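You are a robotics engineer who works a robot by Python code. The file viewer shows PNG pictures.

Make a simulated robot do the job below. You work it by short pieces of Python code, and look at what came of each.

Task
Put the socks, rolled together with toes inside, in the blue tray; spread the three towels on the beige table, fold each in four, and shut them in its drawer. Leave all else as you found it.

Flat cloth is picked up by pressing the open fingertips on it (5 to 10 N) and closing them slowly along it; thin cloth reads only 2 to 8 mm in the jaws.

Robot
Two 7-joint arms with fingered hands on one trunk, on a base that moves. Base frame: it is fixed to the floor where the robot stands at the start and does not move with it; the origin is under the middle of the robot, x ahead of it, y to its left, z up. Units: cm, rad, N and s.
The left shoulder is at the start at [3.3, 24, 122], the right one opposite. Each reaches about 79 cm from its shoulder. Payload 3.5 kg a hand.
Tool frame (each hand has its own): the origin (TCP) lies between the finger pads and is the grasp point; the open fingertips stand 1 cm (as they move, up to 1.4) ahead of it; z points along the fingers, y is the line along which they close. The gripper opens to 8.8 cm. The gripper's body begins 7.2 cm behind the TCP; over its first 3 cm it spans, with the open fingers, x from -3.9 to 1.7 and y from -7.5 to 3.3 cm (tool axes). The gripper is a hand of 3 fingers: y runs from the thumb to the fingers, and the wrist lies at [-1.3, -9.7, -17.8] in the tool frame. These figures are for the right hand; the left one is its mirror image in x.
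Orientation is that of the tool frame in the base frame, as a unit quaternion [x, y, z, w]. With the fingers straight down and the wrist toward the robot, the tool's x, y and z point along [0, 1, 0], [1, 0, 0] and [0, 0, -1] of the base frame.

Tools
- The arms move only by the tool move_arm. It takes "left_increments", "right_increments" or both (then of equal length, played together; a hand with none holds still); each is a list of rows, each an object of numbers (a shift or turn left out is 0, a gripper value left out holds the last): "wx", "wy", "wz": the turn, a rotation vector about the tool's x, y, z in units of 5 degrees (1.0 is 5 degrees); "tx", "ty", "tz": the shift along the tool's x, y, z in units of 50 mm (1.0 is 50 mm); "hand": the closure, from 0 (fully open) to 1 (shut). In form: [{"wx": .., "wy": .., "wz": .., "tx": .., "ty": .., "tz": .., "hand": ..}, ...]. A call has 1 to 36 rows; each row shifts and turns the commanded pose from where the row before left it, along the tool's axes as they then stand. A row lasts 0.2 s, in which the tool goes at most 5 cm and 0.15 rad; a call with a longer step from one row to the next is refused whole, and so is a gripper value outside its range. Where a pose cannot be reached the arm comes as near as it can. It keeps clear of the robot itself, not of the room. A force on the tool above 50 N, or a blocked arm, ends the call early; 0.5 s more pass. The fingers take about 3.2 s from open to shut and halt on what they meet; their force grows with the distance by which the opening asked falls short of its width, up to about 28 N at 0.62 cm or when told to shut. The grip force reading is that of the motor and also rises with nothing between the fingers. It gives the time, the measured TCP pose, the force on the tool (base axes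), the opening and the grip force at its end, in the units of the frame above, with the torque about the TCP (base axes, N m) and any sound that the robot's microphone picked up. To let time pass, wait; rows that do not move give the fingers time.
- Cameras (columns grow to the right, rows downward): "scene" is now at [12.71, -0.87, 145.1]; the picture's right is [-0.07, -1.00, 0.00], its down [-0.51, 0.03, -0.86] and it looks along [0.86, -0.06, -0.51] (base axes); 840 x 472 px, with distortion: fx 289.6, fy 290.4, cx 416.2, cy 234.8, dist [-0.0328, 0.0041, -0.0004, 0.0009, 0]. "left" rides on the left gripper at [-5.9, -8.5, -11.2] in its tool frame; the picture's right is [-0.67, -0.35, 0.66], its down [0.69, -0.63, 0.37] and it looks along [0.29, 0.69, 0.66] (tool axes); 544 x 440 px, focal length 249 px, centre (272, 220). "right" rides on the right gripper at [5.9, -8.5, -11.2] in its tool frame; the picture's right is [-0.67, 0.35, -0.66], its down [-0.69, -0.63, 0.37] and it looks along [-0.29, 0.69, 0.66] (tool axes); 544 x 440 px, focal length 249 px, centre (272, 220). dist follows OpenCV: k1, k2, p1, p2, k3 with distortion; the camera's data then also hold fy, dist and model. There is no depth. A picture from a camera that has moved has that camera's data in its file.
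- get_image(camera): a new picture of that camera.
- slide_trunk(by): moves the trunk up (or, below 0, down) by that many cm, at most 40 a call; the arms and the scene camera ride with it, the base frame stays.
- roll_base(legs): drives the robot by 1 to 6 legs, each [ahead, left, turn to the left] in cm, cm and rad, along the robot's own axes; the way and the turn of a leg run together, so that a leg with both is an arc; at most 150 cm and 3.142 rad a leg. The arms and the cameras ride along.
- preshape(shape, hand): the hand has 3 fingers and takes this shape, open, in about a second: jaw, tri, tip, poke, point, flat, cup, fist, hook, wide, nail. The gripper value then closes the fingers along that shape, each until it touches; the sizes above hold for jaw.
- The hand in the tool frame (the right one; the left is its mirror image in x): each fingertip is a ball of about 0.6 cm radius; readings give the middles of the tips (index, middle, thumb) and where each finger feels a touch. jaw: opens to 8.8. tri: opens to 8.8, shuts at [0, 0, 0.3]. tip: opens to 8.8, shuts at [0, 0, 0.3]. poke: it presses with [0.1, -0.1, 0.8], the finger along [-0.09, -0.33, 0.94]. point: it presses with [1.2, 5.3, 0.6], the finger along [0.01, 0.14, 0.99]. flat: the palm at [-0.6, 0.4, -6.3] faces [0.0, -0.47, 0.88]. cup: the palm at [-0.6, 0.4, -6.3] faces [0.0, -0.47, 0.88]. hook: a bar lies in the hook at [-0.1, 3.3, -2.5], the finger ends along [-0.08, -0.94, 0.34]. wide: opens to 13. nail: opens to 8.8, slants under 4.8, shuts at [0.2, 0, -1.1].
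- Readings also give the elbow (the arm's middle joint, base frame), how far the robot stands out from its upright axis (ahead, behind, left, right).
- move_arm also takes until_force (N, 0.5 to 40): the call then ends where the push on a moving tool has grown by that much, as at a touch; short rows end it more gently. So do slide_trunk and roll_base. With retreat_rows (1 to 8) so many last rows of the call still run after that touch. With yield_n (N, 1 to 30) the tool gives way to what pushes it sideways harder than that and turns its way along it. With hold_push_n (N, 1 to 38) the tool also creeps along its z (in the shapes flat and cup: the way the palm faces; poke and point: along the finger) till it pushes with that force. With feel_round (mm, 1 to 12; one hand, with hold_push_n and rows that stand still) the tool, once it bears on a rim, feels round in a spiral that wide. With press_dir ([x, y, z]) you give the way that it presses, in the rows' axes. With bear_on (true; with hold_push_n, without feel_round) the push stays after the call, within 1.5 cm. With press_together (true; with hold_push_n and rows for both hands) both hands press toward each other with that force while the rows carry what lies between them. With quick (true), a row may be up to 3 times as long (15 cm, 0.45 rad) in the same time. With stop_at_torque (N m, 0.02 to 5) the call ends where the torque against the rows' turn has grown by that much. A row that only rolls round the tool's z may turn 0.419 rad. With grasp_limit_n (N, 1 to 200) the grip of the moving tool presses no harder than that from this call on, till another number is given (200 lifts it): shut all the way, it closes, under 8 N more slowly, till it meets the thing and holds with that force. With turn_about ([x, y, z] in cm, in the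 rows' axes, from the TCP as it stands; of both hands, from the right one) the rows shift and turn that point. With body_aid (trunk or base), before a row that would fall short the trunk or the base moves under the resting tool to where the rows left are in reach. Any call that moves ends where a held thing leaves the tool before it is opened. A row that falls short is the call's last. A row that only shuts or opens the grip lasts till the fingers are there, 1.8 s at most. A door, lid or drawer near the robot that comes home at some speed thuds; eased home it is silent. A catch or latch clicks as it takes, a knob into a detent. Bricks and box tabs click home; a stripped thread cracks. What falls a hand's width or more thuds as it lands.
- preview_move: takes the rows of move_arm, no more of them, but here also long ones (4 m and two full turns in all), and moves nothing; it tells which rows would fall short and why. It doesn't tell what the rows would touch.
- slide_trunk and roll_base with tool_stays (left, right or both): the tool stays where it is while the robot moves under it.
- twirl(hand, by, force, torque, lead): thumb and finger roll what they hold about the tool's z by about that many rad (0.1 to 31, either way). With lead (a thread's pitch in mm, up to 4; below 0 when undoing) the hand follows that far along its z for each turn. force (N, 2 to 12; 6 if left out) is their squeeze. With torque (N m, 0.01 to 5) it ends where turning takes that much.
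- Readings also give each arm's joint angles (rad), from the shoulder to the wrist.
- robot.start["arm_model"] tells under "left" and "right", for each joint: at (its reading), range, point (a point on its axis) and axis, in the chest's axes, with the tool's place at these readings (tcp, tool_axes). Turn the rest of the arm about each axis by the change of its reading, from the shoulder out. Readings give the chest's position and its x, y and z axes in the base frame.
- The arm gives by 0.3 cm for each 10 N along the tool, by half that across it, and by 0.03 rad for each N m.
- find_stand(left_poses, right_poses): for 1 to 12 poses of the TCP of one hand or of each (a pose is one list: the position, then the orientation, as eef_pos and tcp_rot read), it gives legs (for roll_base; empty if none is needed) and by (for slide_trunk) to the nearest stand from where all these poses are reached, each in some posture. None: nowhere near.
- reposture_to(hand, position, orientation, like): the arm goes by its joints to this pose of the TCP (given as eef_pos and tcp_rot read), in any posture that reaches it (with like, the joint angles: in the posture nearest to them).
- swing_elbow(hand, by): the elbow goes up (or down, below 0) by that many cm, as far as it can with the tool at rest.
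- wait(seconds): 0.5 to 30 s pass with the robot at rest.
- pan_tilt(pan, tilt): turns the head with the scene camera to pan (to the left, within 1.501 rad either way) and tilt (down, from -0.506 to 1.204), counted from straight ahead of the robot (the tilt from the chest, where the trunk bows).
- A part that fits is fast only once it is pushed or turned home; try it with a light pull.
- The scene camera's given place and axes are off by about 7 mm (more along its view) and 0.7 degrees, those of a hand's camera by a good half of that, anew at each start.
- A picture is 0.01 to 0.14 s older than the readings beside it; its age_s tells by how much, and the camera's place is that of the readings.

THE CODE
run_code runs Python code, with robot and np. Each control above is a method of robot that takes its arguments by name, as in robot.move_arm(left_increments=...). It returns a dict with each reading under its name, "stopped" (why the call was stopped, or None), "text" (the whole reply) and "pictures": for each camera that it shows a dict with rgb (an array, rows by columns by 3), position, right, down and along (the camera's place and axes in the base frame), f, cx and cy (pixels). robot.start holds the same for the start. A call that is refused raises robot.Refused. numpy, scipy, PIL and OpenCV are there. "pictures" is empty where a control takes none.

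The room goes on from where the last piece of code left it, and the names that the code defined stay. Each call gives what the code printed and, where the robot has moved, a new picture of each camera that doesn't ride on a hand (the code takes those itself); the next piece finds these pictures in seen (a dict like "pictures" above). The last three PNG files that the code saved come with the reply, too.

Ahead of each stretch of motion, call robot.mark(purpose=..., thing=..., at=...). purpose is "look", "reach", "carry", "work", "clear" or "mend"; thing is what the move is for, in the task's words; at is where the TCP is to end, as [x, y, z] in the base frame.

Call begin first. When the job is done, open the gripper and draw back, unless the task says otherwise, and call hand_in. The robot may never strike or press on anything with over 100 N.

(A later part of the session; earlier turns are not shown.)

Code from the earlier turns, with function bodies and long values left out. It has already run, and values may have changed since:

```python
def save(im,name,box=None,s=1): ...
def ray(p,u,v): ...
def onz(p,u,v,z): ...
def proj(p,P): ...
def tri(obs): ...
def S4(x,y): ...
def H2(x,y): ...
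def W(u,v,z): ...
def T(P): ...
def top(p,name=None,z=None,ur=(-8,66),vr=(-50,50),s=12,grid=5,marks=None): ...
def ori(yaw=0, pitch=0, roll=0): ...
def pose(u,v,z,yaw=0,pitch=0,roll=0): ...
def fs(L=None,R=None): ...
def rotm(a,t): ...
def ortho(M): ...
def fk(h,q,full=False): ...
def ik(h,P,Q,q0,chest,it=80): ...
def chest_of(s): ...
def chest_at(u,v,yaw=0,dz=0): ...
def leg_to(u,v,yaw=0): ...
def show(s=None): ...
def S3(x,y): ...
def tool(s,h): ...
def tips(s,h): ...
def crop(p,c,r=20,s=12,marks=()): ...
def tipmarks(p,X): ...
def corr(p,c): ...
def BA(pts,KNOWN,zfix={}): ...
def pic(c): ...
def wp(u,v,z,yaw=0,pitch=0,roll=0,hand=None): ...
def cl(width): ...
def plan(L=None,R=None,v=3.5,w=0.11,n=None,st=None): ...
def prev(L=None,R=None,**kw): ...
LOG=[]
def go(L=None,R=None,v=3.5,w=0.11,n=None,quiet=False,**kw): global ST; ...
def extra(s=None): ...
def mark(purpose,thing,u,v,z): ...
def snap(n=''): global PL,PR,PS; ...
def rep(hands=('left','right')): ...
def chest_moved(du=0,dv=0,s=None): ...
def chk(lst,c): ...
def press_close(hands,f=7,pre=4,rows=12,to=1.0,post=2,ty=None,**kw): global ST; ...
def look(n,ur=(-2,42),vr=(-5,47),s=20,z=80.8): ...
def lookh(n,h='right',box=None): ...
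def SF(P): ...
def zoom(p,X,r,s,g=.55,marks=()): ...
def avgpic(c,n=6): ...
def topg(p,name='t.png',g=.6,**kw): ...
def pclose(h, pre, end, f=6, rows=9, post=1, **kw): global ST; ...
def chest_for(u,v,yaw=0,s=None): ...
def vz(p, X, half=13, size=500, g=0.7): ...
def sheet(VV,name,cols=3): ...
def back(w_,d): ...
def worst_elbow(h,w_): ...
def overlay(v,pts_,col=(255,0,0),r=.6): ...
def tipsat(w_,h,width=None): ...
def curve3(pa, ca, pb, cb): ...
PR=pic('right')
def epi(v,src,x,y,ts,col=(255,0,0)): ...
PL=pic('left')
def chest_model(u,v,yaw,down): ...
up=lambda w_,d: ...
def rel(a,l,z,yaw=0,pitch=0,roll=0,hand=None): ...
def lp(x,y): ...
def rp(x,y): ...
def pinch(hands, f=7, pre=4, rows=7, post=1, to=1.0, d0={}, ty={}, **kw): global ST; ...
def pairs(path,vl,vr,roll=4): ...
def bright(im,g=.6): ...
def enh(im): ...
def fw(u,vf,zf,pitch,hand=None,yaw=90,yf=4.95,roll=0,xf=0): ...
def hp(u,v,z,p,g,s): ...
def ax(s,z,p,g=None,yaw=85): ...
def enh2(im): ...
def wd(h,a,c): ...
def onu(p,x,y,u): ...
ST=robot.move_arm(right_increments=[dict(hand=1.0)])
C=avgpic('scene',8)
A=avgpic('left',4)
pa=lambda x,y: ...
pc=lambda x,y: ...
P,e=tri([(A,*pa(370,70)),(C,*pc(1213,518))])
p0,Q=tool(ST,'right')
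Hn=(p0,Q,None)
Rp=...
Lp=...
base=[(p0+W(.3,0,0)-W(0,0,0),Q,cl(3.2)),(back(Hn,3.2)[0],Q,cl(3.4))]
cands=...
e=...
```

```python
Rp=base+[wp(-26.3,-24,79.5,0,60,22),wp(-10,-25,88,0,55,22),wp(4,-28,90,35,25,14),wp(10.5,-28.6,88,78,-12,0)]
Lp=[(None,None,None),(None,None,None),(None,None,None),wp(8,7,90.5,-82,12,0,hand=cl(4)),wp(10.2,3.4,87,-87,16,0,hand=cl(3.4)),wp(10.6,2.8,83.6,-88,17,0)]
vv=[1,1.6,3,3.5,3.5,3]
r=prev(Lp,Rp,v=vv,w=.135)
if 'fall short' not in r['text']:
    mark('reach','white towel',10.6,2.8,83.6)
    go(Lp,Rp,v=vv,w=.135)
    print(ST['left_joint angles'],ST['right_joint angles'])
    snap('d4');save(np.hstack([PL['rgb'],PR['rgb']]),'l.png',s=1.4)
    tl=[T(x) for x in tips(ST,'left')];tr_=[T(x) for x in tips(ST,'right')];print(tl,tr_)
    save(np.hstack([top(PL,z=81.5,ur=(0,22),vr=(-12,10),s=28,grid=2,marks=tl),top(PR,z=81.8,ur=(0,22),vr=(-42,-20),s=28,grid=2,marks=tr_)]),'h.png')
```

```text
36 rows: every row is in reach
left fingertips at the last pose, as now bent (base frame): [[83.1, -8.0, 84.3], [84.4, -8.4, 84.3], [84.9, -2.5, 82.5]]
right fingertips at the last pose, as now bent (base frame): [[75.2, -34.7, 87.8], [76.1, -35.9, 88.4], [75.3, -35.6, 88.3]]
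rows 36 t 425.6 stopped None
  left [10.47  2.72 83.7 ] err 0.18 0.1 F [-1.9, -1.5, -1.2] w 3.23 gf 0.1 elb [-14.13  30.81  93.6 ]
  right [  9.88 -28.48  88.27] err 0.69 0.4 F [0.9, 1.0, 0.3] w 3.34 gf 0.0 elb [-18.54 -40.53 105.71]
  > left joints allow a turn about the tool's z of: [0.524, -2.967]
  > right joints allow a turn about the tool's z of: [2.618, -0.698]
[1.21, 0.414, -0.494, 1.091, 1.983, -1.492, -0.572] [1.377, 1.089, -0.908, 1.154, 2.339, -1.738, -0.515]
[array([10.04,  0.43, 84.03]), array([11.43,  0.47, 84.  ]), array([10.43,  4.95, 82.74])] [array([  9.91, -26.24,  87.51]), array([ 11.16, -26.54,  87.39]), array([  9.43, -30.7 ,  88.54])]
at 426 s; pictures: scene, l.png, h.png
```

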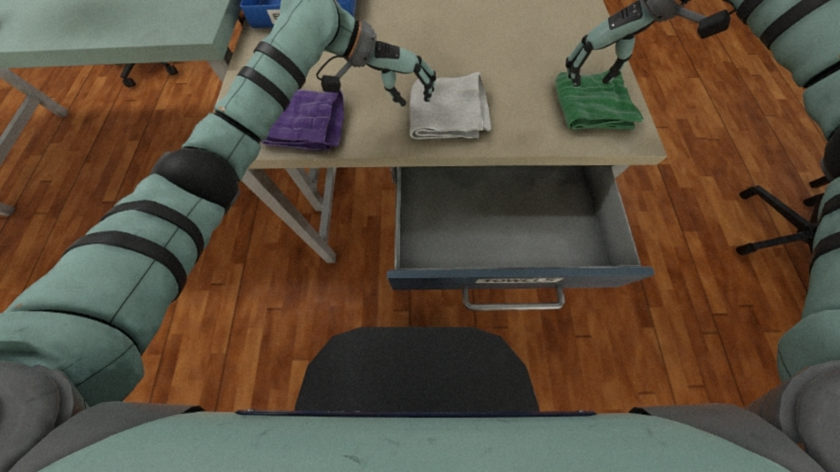

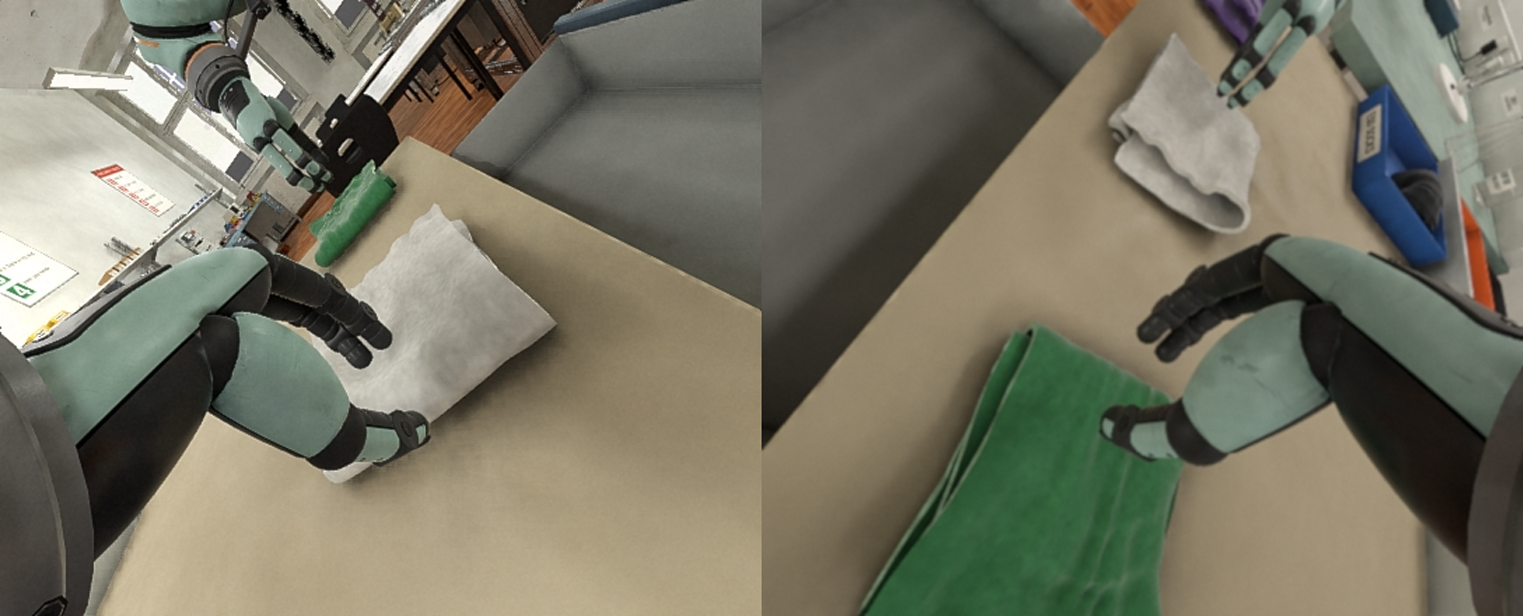

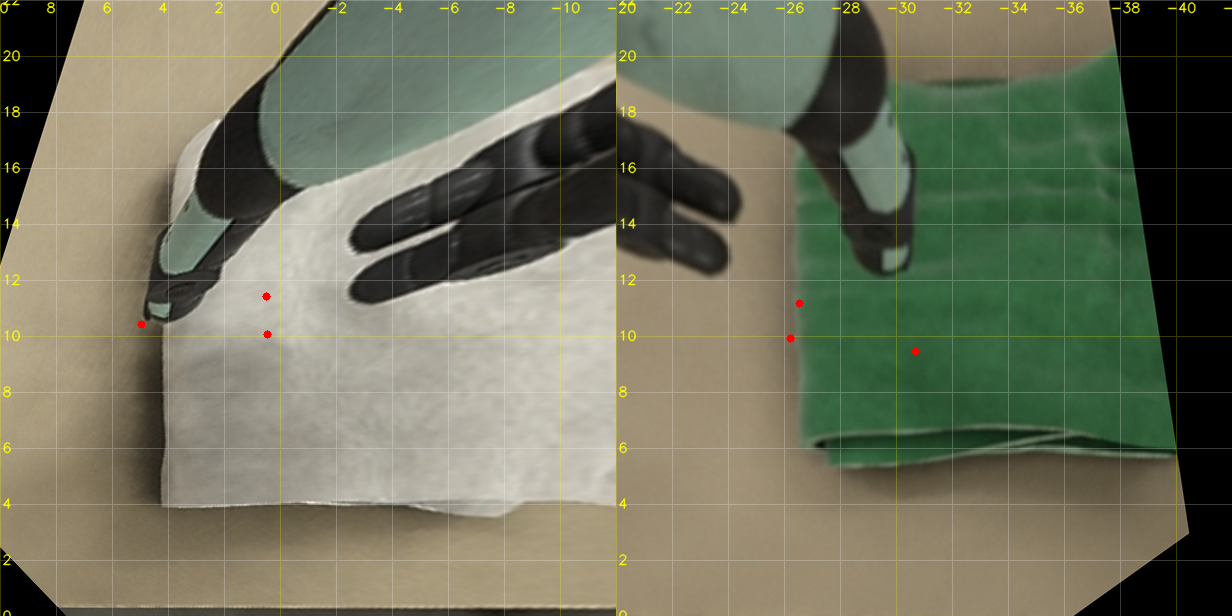

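```python
mark('reach','white towel',10.6,1.7,81.7)
go(L=[wp(10.6,2.75,82.2,-88,17,0)],v=1.0,quiet=True)
rep(['left'])
pclose('left',3,wp(10.6,1.7,81.9,-88,28,0,hand=1.0),f=6,rows=9)
print([T(x) for x in tips(ST,'left')])
snap('d5');C=avgpic('scene',6)
X=W(10,1,82)
sheet([vz(PL,X,half=8,size=500,g=.9),vz(PR,X,half=9,size=500,g=.9),vz(C,X,half=9,size=500,g=.9)],'h.png')
```

```text
t 426.4 stopped None
  left [10.57  2.79 82.23] F [-1.3, -0.5, -0.1] w 3.23 gf 0.3 tips [[-0.51, 2.27, 0.34], [0.88, 2.27, 0.38], [0.03, -2.41, 0.27]]
  > left joints allow a turn about the tool's z of: [0.524, -2.967]
t 429.4 stopped None
  left [10.64  1.57 81.5 ] F [0.5, 1.4, 6.0] w 0.87 gf 28.3 tips [[-0.59, 1.17, 0.29], [0.95, 1.03, 0.26], [-0.23, -0.53, 0.0]]
  > left joints allow a turn about the tool's z of: [0.524, -3.142]
[array([10.09,  0.39, 81.8 ]), array([11.62,  0.58, 81.76]), array([10.39,  2.03, 81.25])]
at 429 s; pictures: scene, h.png
```

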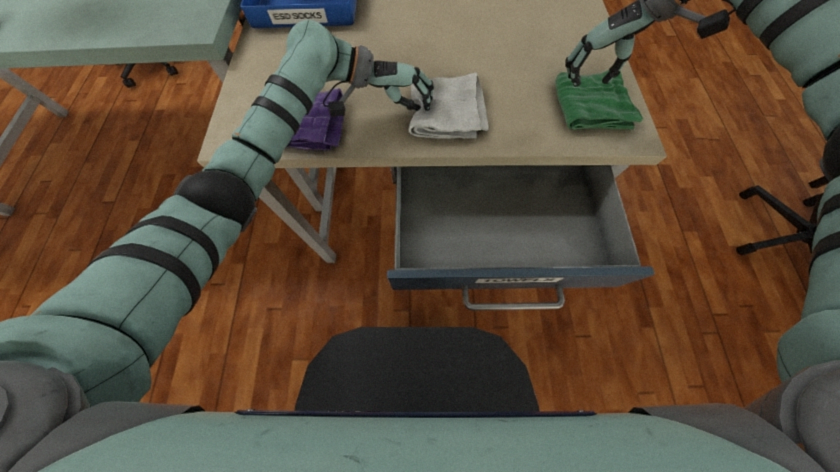

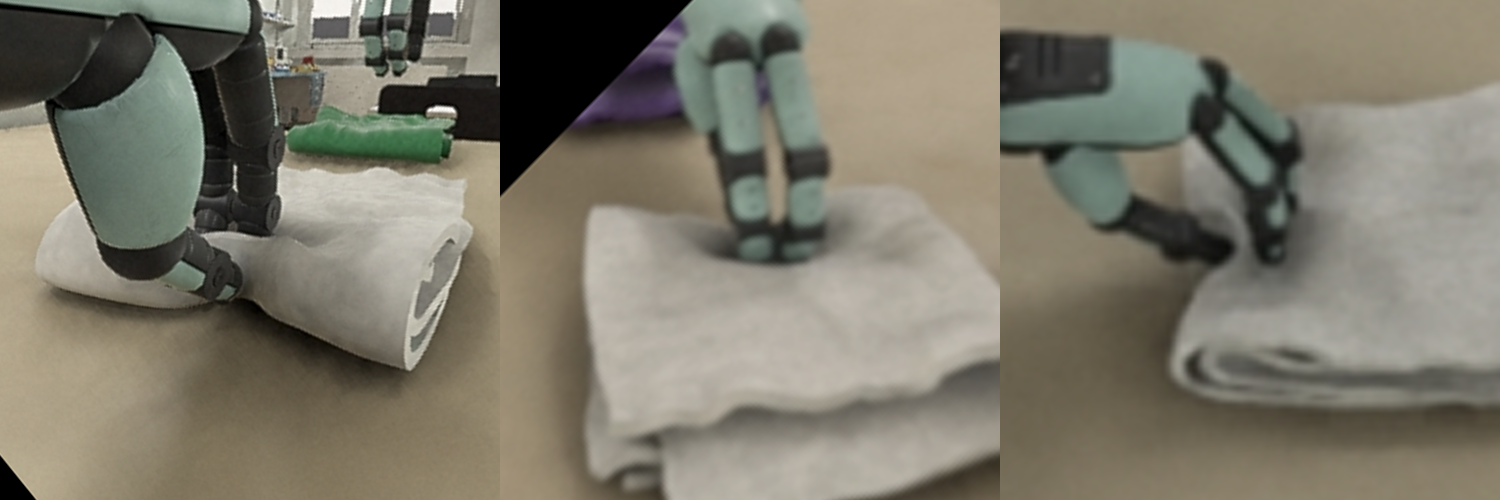

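```python
Lp=[wp(10.4,0.8,84.8,-88,25,0),wp(9.3,-2.5,90.3,-88,17,0),wp(5.5,-6.5,95.8,-89,6,0)]
vv=[1.3,2,2.2]
r=prev(L=Lp,v=vv)
if 'fall short' not in r['text']:
    mark('carry','white towel',5.5,-6.5,95.8)
    go(L=Lp,v=vv)
    snap('d6');C=avgpic('scene',4)
    X=W(5.5,-6.5,89)
    sheet([vz(PL,X,half=12,size=500,g=.9),vz(PR,X,half=12,size=500,g=.9),vz(C,X,half=12,size=500,g=.9)],'h.png')
```

```text
10 rows: every row is in reach
left fingertips at the last pose, as now bent (base frame): [[76.1, -14.0, 95.3], [77.7, -14.3, 95.3], [76.9, -12.5, 95.4]]
rows 10 t 431.9 stopped None
  left [ 5.46 -6.56 95.46] err 0.35 0.4 F [-0.6, 0.0, -3.3] w 0.65 gf 27.6 elb [-10.81  25.8  102.  ]
  > left joints allow a turn about the tool's z of: [0.698, -2.618]
at 433 s; pictures: scene, h.png
```

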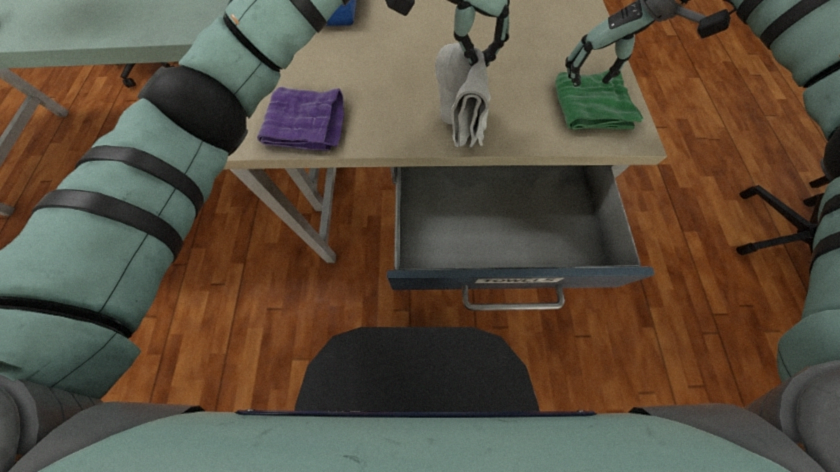

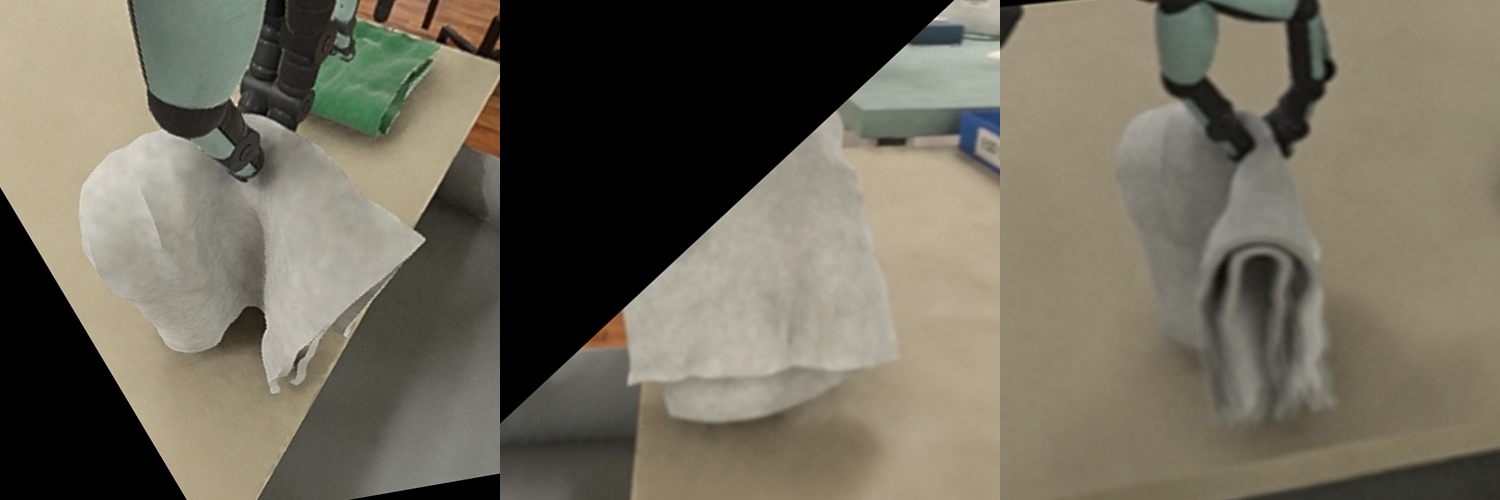

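```python
def onv(p,x,y,v):
    r=ray(p,x,y);o=np.array(p['position']);t0=T(o);t1=T(o+r*10);k=(v-t0[1])/(t1[1]-t0[1]);return np.round(t0+k*(t1-t0),2)
V1=vz(PL,X,half=12,size=500);V2=vz(PR,X,half=12,size=500);V3=vz(C,X,half=12,size=500)
print('lowest',onv(V2,220,421,-7),'top layer corners',onv(V2,128,383,-8),onv(V2,398,358,-8))
print('near bottom',T(tri([(V1,275,392),(V3,225,420)])[0]),'far bottom',T(tri([(V1,180,350),(V3,178,345)])[0]),'near top',T(tri([(V1,424,238),(V3,255,238)])[0]))
Lp=[wp(-3,-11,96,-89,4,0),wp(-9.8,-15.3,93,-90,3,0),wp(-10.2,-16,85,-90,3,0),wp(-10.2,-14.3,80.8,-90,4,0),wp(-10.2,-10.5,76.8,-90,6,0),wp(-10.2,-6,72.5,-90,8,0),wp(-10.2,-3,69.8,-90,9,0)]
vv=[2.4,2.4,2.4,1.8,1.8,1.8,1.3]
r=prev(L=Lp,v=vv)
q=ST['left_joint angles']
for w_ in Lp:
    q,e,er,p_=ik('left',w_[0],w_[1],q,chest_of(ST));print(np.round(q,2),T(p_[3]),T(p_[5]),worst_elbow('left',w_)[-1])
```

```text
lowest [ 3.86 -7.   79.25] top layer corners [-0.64 -8.   82.8 ] [12.92 -8.   83.28]
near bottom [ 1.82 -4.   81.  ] far bottom [ 8.26 -2.9  80.13] near top [-1.16 -5.35 96.02]
24 rows: every row is in reach
left fingertips at the last pose, as now bent (base frame): [[62.1, -6.4, 69.6], [63.4, -6.6, 69.6], [62.8, -4.9, 69.6]]
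[ 1.54  0.33 -0.78  1.5   1.86 -1.56  0.26] [-10.6   24.84 101.67] [ -1.92  -0.08 113.07] [-20.15  12.26  92.71]
[ 1.53  0.24 -0.89  1.63  1.71 -1.5   0.44] [-11.26  22.07 100.13] [ -8.55  -4.69 110.25] [-24.25  10.19  89.52]
[ 1.36  0.18 -0.97  1.6   1.53 -1.4   0.33] [-13.24  22.05  94.83] [ -8.94  -5.38 102.25] [-26.79  12.09  85.69]
[ 1.24  0.22 -0.99  1.63  1.45 -1.33  0.25] [-14.61  24.11  91.8 ] [-8.94 -3.4  97.87] [-28.24  14.34  83.32]
[ 1.1   0.32 -0.99  1.7   1.4  -1.25  0.13] [-16.63  28.28  88.75] [-8.94  0.99 93.48] [-30.25  17.76  80.71]
[ 0.95  0.42 -0.98  1.75  1.39 -1.15 -0.05] [-19.47  32.7   86.32] [-8.94  6.07 88.77] [-32.79  21.19  78.72]
[ 0.86  0.49 -0.97  1.75  1.41 -1.08 -0.19] [-21.39  35.24  85.33] [-8.94  9.35 85.85] [-34.42  22.98  77.91]
at 435 s; pictures: scene
```

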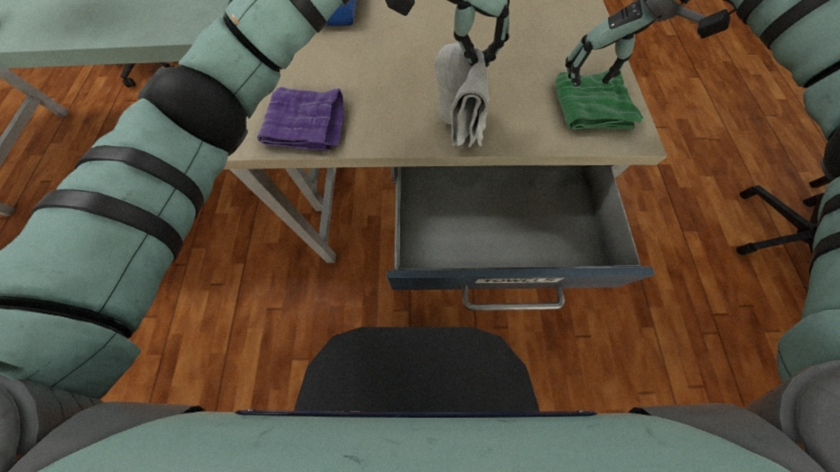

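```python
A=avgpic('left',4);B=avgpic('right',4);C=avgpic('scene',10)
X=W(5,-6.5,87)
V1=vz(A,X,half=10,size=700,g=1.1);V2=vz(B,X,half=10,size=700,g=1.1);V3=vz(C,X,half=10,size=700,g=1.1)
sheet([V1,V2,V3],'h.png',cols=2)
print(T(B['position']),T(A['position']),ST['left_width'])
```

```text
[  2.67 -33.1  100.94] [ -0.85   2.92 105.86] 0.65
at 435 s; pictures: h.png
```

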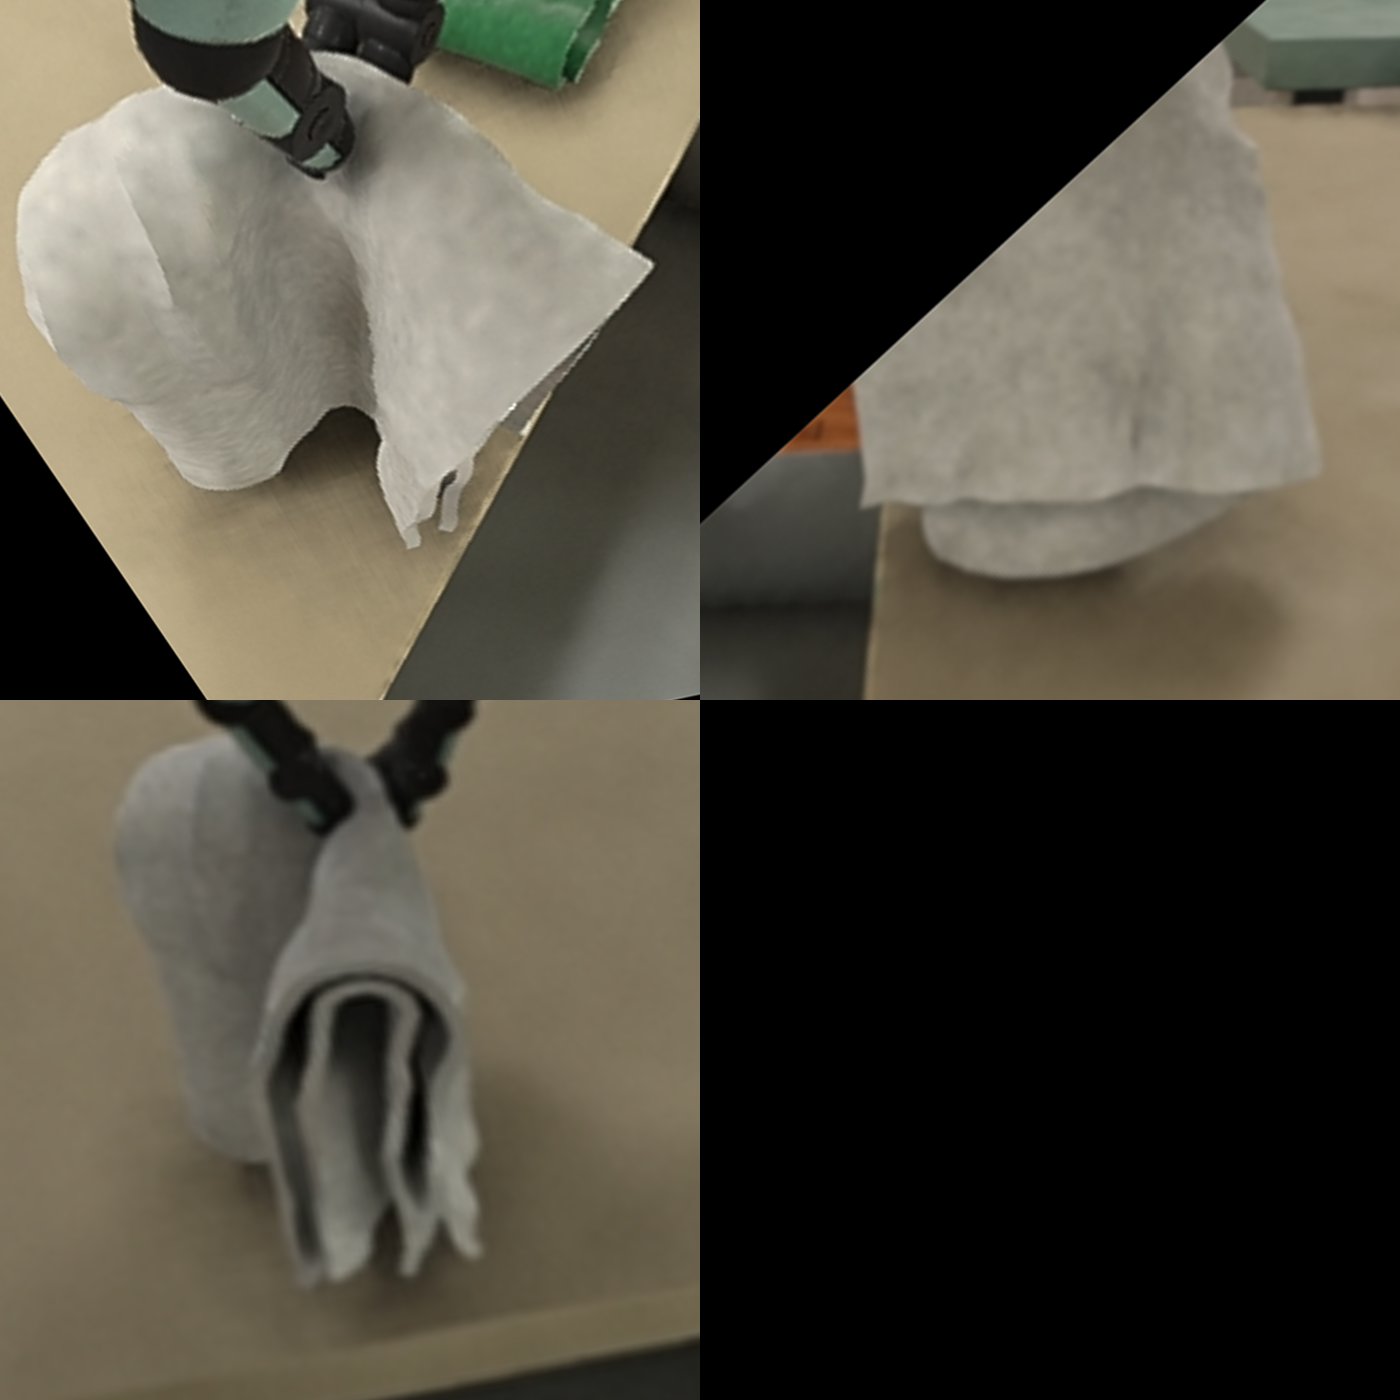

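```python
La=[wp(-2.5,-3.5,96.8,-89,3,0),wp(-9.5,-0.2,94,-90,0,0),wp(-10.2,0.3,86.5,-90,0,0),wp(-10.2,0.2,83.5,-90,-1,0)]
Lb=[wp(-10.2,-1.3,81.2,-90,-3,0),wp(-10.2,-5.4,77.3,-90,-8,0),wp(-10.2,-9.7,72.9,-90,-14,0),wp(-10.2,-12.3,70.2,-90,-18,0)]
r=prev(L=La+Lb,v=[2.4,2.4,2.4,1.6,1.6,1.8,1.8,1.3])
if 'fall short' not in r['text']:
    mark('carry','white towel',-10.2,0.2,83.5)
    go(L=La,v=[2.4,2.4,2.4,1.6])
    snap('d7');C=avgpic('scene',4)
    X=W(-10,0,76)
    sheet([vz(PL,X,half=12,size=500,g=.9),vz(PR,X,half=12,size=500,g=.9),vz(C,X,half=14,size=500,g=.9)],'h.png')
```

```text
24 rows: every row is in reach
left fingertips at the last pose, as now bent (base frame): [[59.7, -15.2, 69.6], [61.0, -15.5, 69.6], [60.4, -13.9, 70.3]]
rows 13 t 437.9 stopped None
  left [-10.1    0.21  83.45] err 0.11 0.3 F [-0.3, -0.4, 0.1] w 0.61 gf 28.0 elb [-16.08  36.08  92.7 ]
  > left joints allow a turn about the tool's z of: [1.745, -1.571]
at 439 s; pictures: scene, h.png
```

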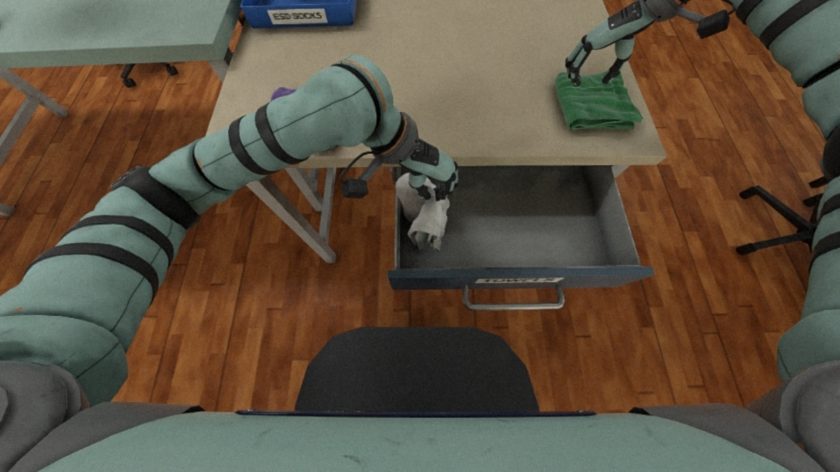

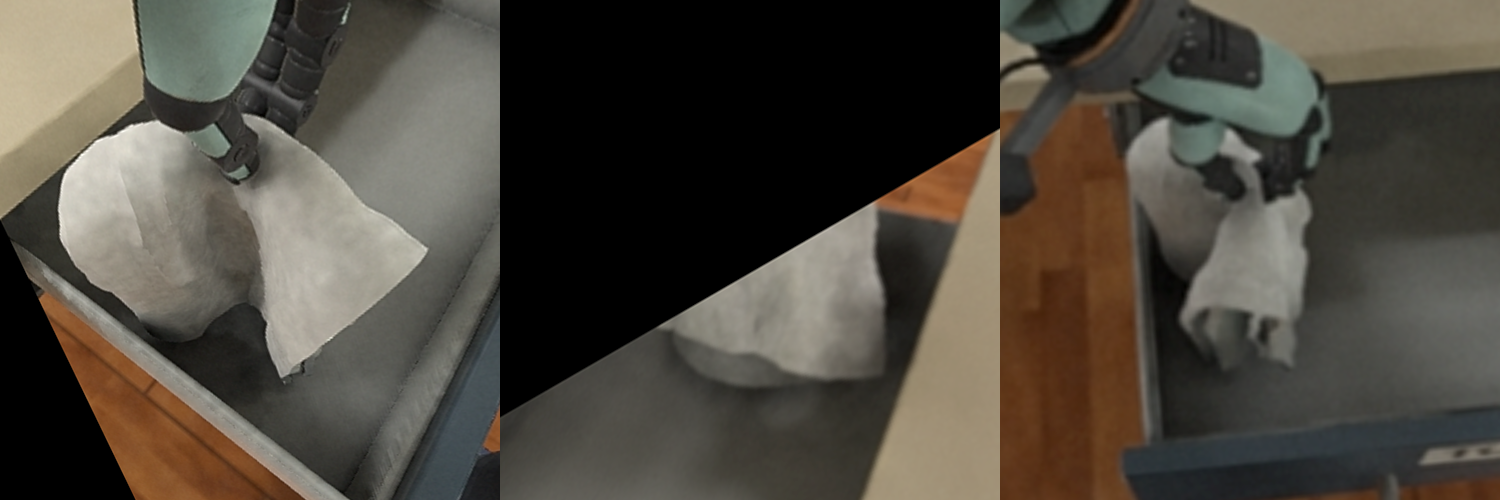

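```python
Lb=[wp(-10.1,-1.2,81.8,-90,-3,0),wp(-10.1,-4.5,79.6,-90,-6,0),wp(-10.1,-8.6,76.0,-90,-11,0),wp(-10.1,-11.8,72.5,-90,-16,0),wp(-10.1,-13.4,70.2,-90,-20,0)]
vv=[1.3,1.7,1.8,1.7,1.2]
r=prev(L=Lb,v=vv)
if 'fall short' not in r['text']:
    mark('carry','white towel',-10.1,-13.4,70.2)
    go(L=Lb,v=vv)
    snap('d8');C=avgpic('scene',6)
    X=W(-10,-7,69)
    sheet([vz(PL,X,half=11,size=700,g=.8),vz(C,X,half=14,size=700,g=.8)],'h.png',cols=2)
```

```text
13 rows: every row is in reach
left fingertips at the last pose, as now bent (base frame): [[59.5, -16.3, 69.6], [60.7, -16.4, 69.7], [60.1, -15.0, 70.3]]
rows 13 t 442.0 stopped None
  left [-10.14 -13.43  70.26] err 0.08 0.1 F [0.1, 0.1, -0.4] w 0.53 gf 28.0 elb [-16.53  17.52  91.8 ]
  > left joints allow a turn about the tool's z of: [0.698, -1.396]
at 442 s; pictures: scene, h.png
```

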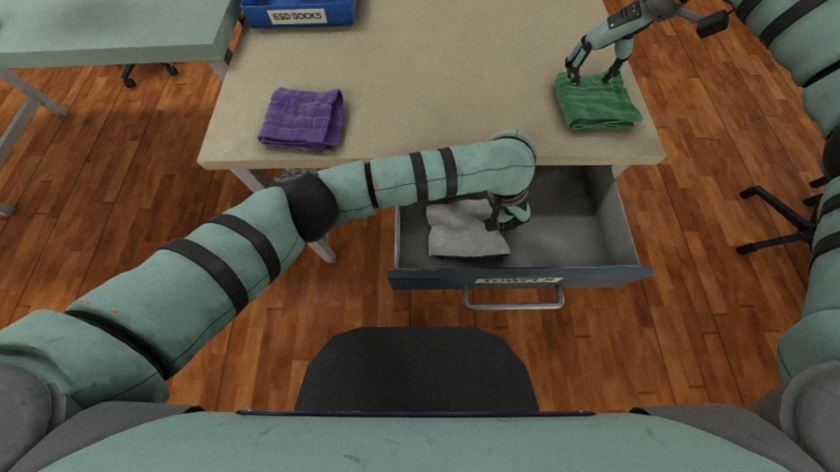

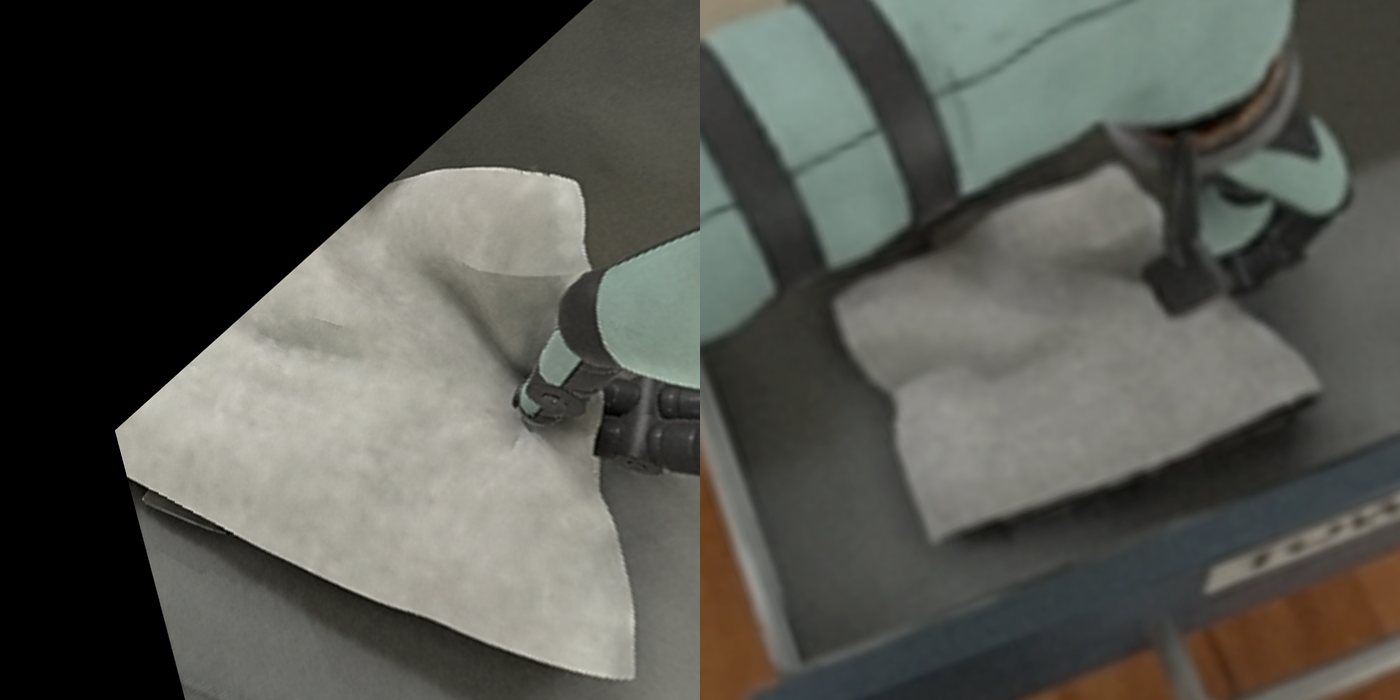

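```python
Lp=[wp(-10.1,-13.7,69.7,-90,-20,0),wp(-10.1,-14.6,70.0,-90,-18,0,hand=cl(3.0)),wp(-10.3,-14.6,75,-90,-10,0,hand=cl(3.4)),wp(-10,-7,86.5,-89,0,0),wp(-1,12,90,-86,8,0),wp(7.5,28,88.5,-88,14,0),wp(9.2,30.5,84.2,-92,17,0)]
Rp=[(None,None,None)]*4+[wp(11,-28.2,87,82,-14,0),wp(12,-27.9,85.3,86,-16,0),wp(12.3,-27.7,84,88,-17,0)]
vv=[1,1,2,3.5,4,3.5,1.8]
r=prev(Lp,Rp,v=vv)
if 'fall short' not in r['text']:
    mark('clear','white towel',-10,-7,86.5)
    go(L=Lp[:4],v=vv[:4])
    snap('d9');C=avgpic('scene',6)
    X=W(-10,-7,69)
    sheet([vz(PL,X,half=11,size=700,g=.8),vz(C,X,half=14,size=700,g=.8)],'h.png',cols=2)
```

```text
26 rows: every row is in reach
left fingertips at the last pose, as now bent (base frame): [[89.5, 21.1, 84.0], [90.7, 21.0, 84.0], [90.2, 22.5, 83.6]]
right fingertips at the last pose, as now bent (base frame): [[78.1, -33.0, 83.0], [79.5, -33.5, 82.9], [77.3, -37.3, 84.5]]
rows 13 t 445.2 stopped None
  left [-10.02  -6.97  86.44] err 0.07 0.1 F [0.0, -1.7, -1.6] w 3.42 gf 0.1 elb [-13.31  29.68  95.  ]
  > left joints allow a turn about the tool's z of: [1.745, -1.745]
at 445 s; pictures: scene, h.png
```

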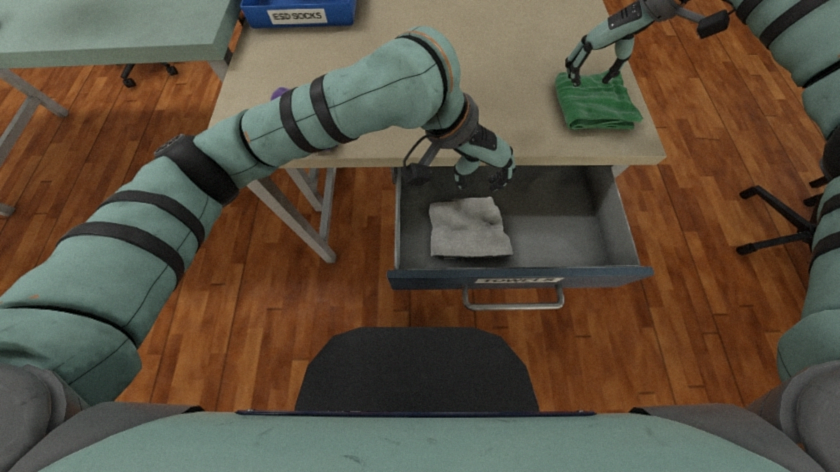

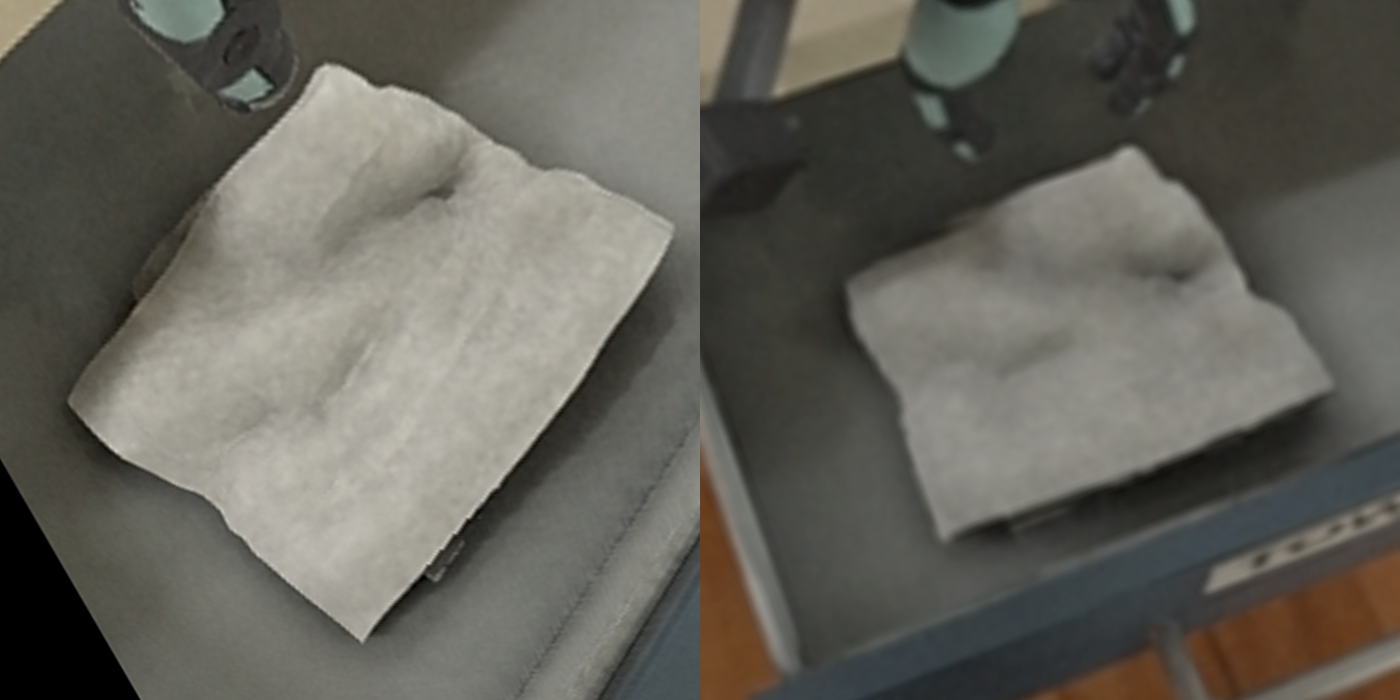

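```python
A=avgpic('left',8);C=avgpic('scene',14);B=avgpic('right',4)
V1=vz(A,X,half=11,size=700,g=.55);V2=vz(C,X,half=14,size=700,g=.55)
for n_,a,b in [('far-left',(68,402),(146,283)),('near-left',(363,640),(243,541)),('near-right',(675,228),(633,385)),('far-right',(325,66),(428,147)),('dimple',(442,192),(482,274)),('under near',(435,578),(312,532)),('notch',(212,498),(198,400))]:
    P,e=tri([(V1,*a),(V2,*b)]);print(n_,T(P),e)
sheet([V1,V2],'h.png',cols=2)
save(np.hstack([bright(top(A,z=70,ur=(-21,1),vr=(-19,5),s=28,grid=2),.55),bright(top(C,z=70,ur=(-21,1),vr=(-19,5),s=28,grid=2),.55)]),'t.png')
save(B['rgb'],'l.png',s=1.5)
print(T(A['position']))
```

```text
far-left [-3.87 -0.47 68.55] [array([-0.1,  0.2]), array([ 0.1, -0.1])]
near-left [-15.5   -0.28  67.94] [array([ 0.6, -0.9]), array([-0.7,  0.3])]
near-right [-16.   -16.45  69.74] [array([-0.3, -3.7]), array([-1.2,  2.9])]
far-right [ -5.19 -12.26  73.82] [array([-0.3, -0.5]), array([0. , 0.4])]
dimple [ -9.24 -13.08  69.6 ] [array([-0.4, -1.9]), array([-0.4,  1.5])]
under near [-16.19  -2.93  68.01] [array([-0.5,  1. ]), array([ 0.7, -0.5])]
notch [-9.26 -0.79 67.84] [array([-1.3,  2.3]), array([ 1.8, -1. ])]
[-16.3    1.49  97.71]
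at 445 s; pictures: h.png, t.png, l.png
```

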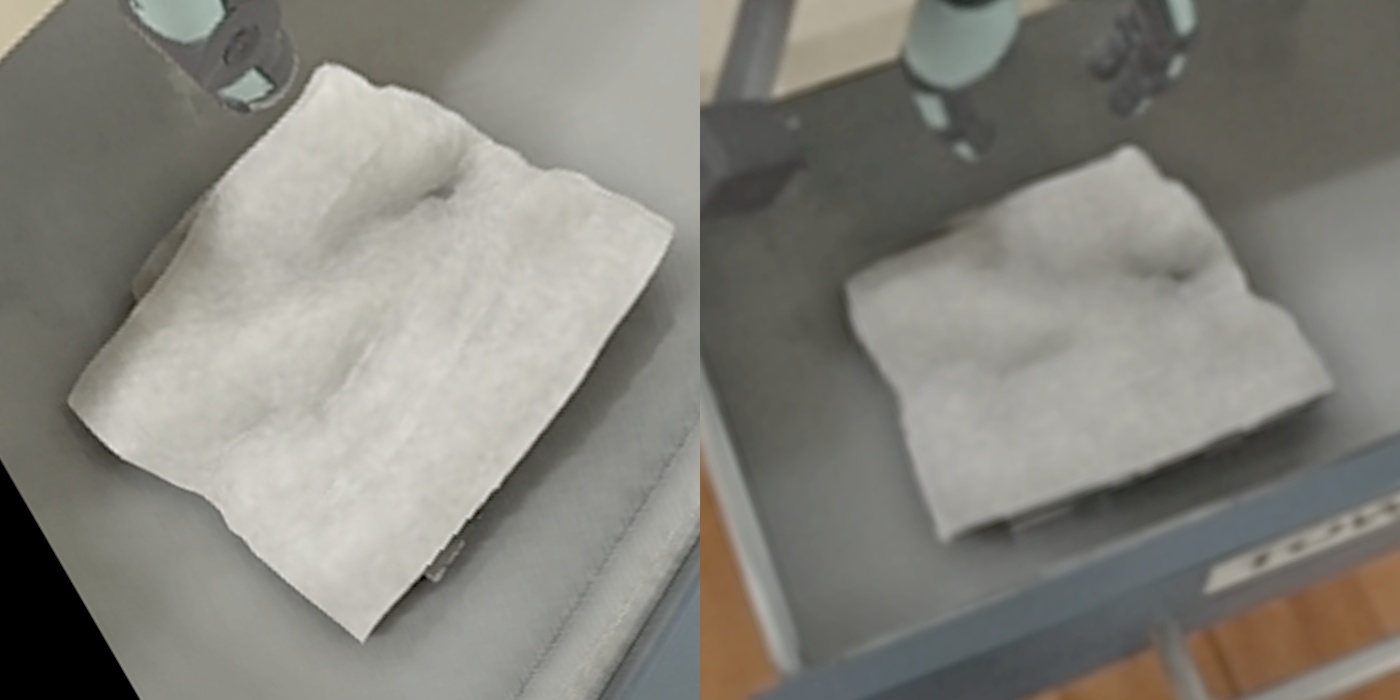

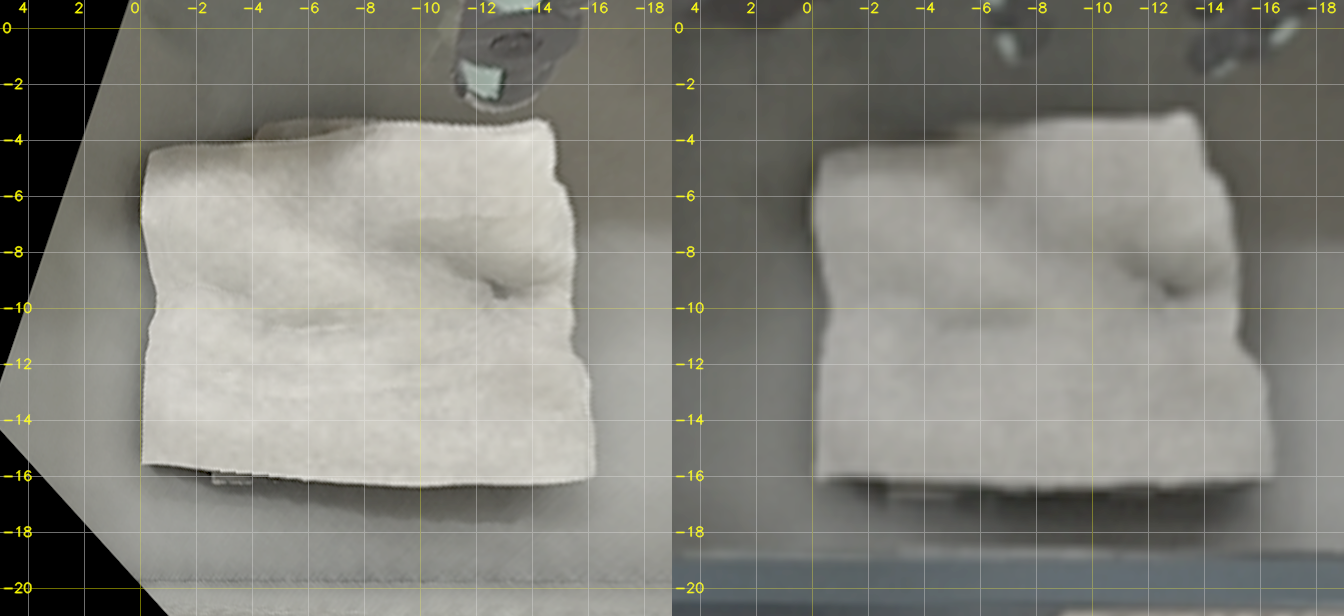

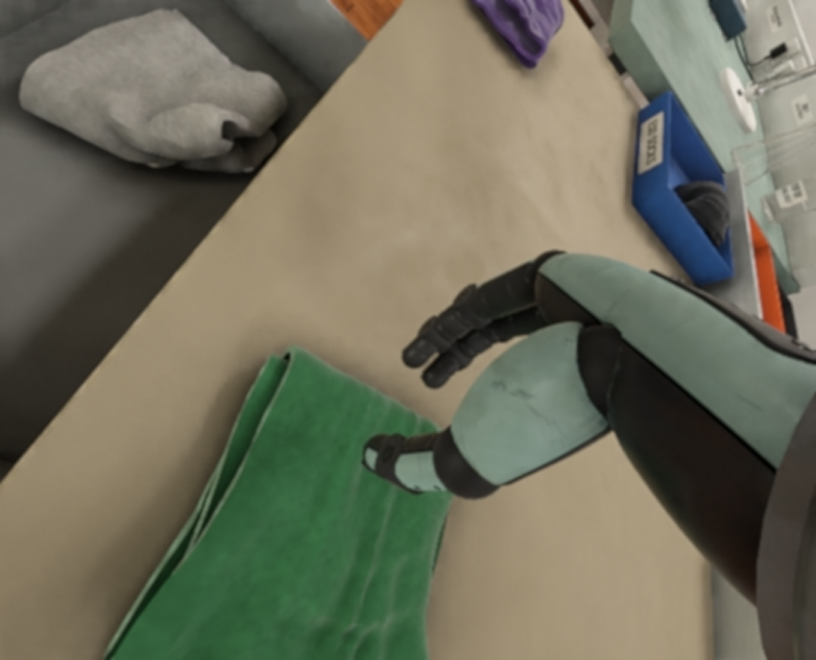

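```python
B=avgpic('right',10)
V3=vz(B,W(-8,-9,70),half=10,size=800,g=.6)
sheet([V3],'l.png',cols=1)
print(T(B['position']))
```

```text
[  2.67 -33.11 100.93]
at 445 s; pictures: l.png
```

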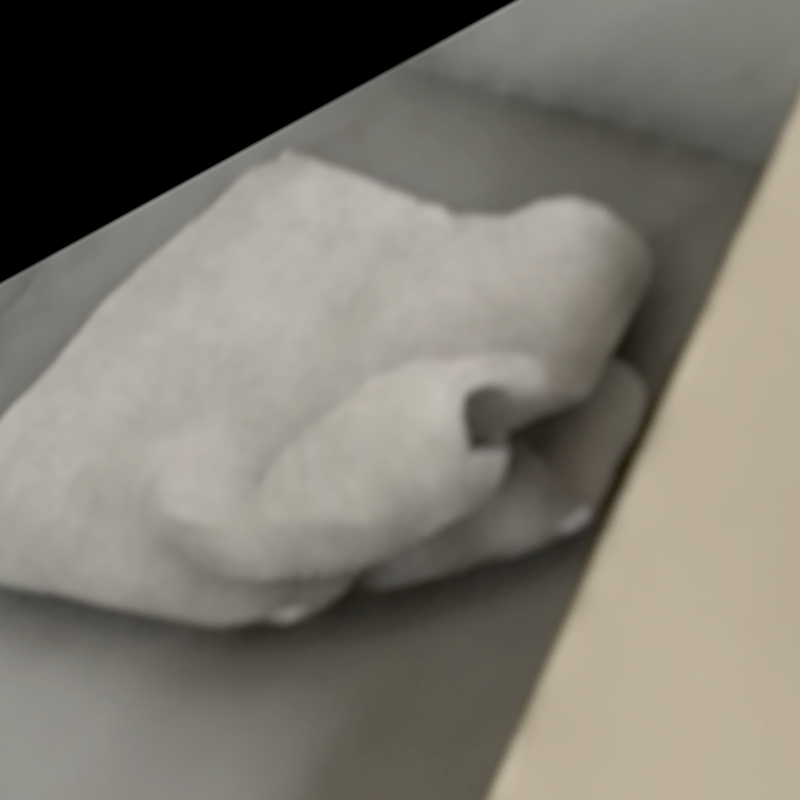

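```python
g=cl(1.6)
Lp=[wp(-9.2,-10.2,79,-90,2,10,hand=g),wp(-8.1,-11.3,74.3,-90,2,15),wp(-6.2,-12.6,73.0,-90,2,16),wp(-4.6,-13.5,71.3,-90,2,17),wp(-4.2,-13.7,70.3,-90,2,17)]
vv=[2.6,1.8,1.2,1.1,.8]
r=prev(L=Lp,v=vv)
w_=Lp[-1]
for pt in [(3.9,3.3,-7.2),(3.9,-7.5,-10.2),(2.4,3,-5),(6.3,-9.7,-17.8)]:
    print(T(w_[0]+w_[1]@np.array(pt)))
if 'fall short' not in r['text']:
    mark('mend','white towel',-4.2,-13.7,69.6)
    go(L=Lp,v=vv)
    if not ST['stopped']:
        ST=robot.move_arm(left_increments=[dict(tz=0.)]*4,hold_push_n=6);LOG.append(ST);rep(['left'])
    snap('d10');C=avgpic('scene',6)
    sheet([vz(PL,X,half=11,size=500,g=.6),vz(C,X,half=14,size=500,g=.6),vz(PR,W(-8,-9,70),half=11,size=500,g=.6)],'h.png')
```

```text
12 rows: every row is in reach
left fingertips at the last pose, as now bent (base frame): [[64.9, -19.5, 70.0], [66.2, -19.9, 70.4], [66.5, -15.2, 70.0]]
[ -2.58 -16.72  78.44]
[-3.45 -5.82 80.93]
[ -3.37 -16.51  75.88]
[-3.38 -3.35 88.81]
rows 12 t 448.1 stopped None
  left [ -4.16 -13.67  70.35] err 0.07 0.4 F [0.1, -0.7, 1.0] w 1.67 gf 0.0 elb [-18.18  23.92  87.6 ]
  > left joints allow a turn about the tool's z of: [1.222, -1.047]
t 449.1 stopped None
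  left [ -4.01 -13.72  69.86] F [-1.4, -0.2, 2.9] w 1.75 gf 0.1 tips [[-0.48, 1.32, 0.29], [0.94, 1.42, 0.36], [-0.02, -1.48, 0.16]]
  > left joints allow a turn about the tool's z of: [1.222, -1.047]
at 450 s; pictures: scene, h.png
```

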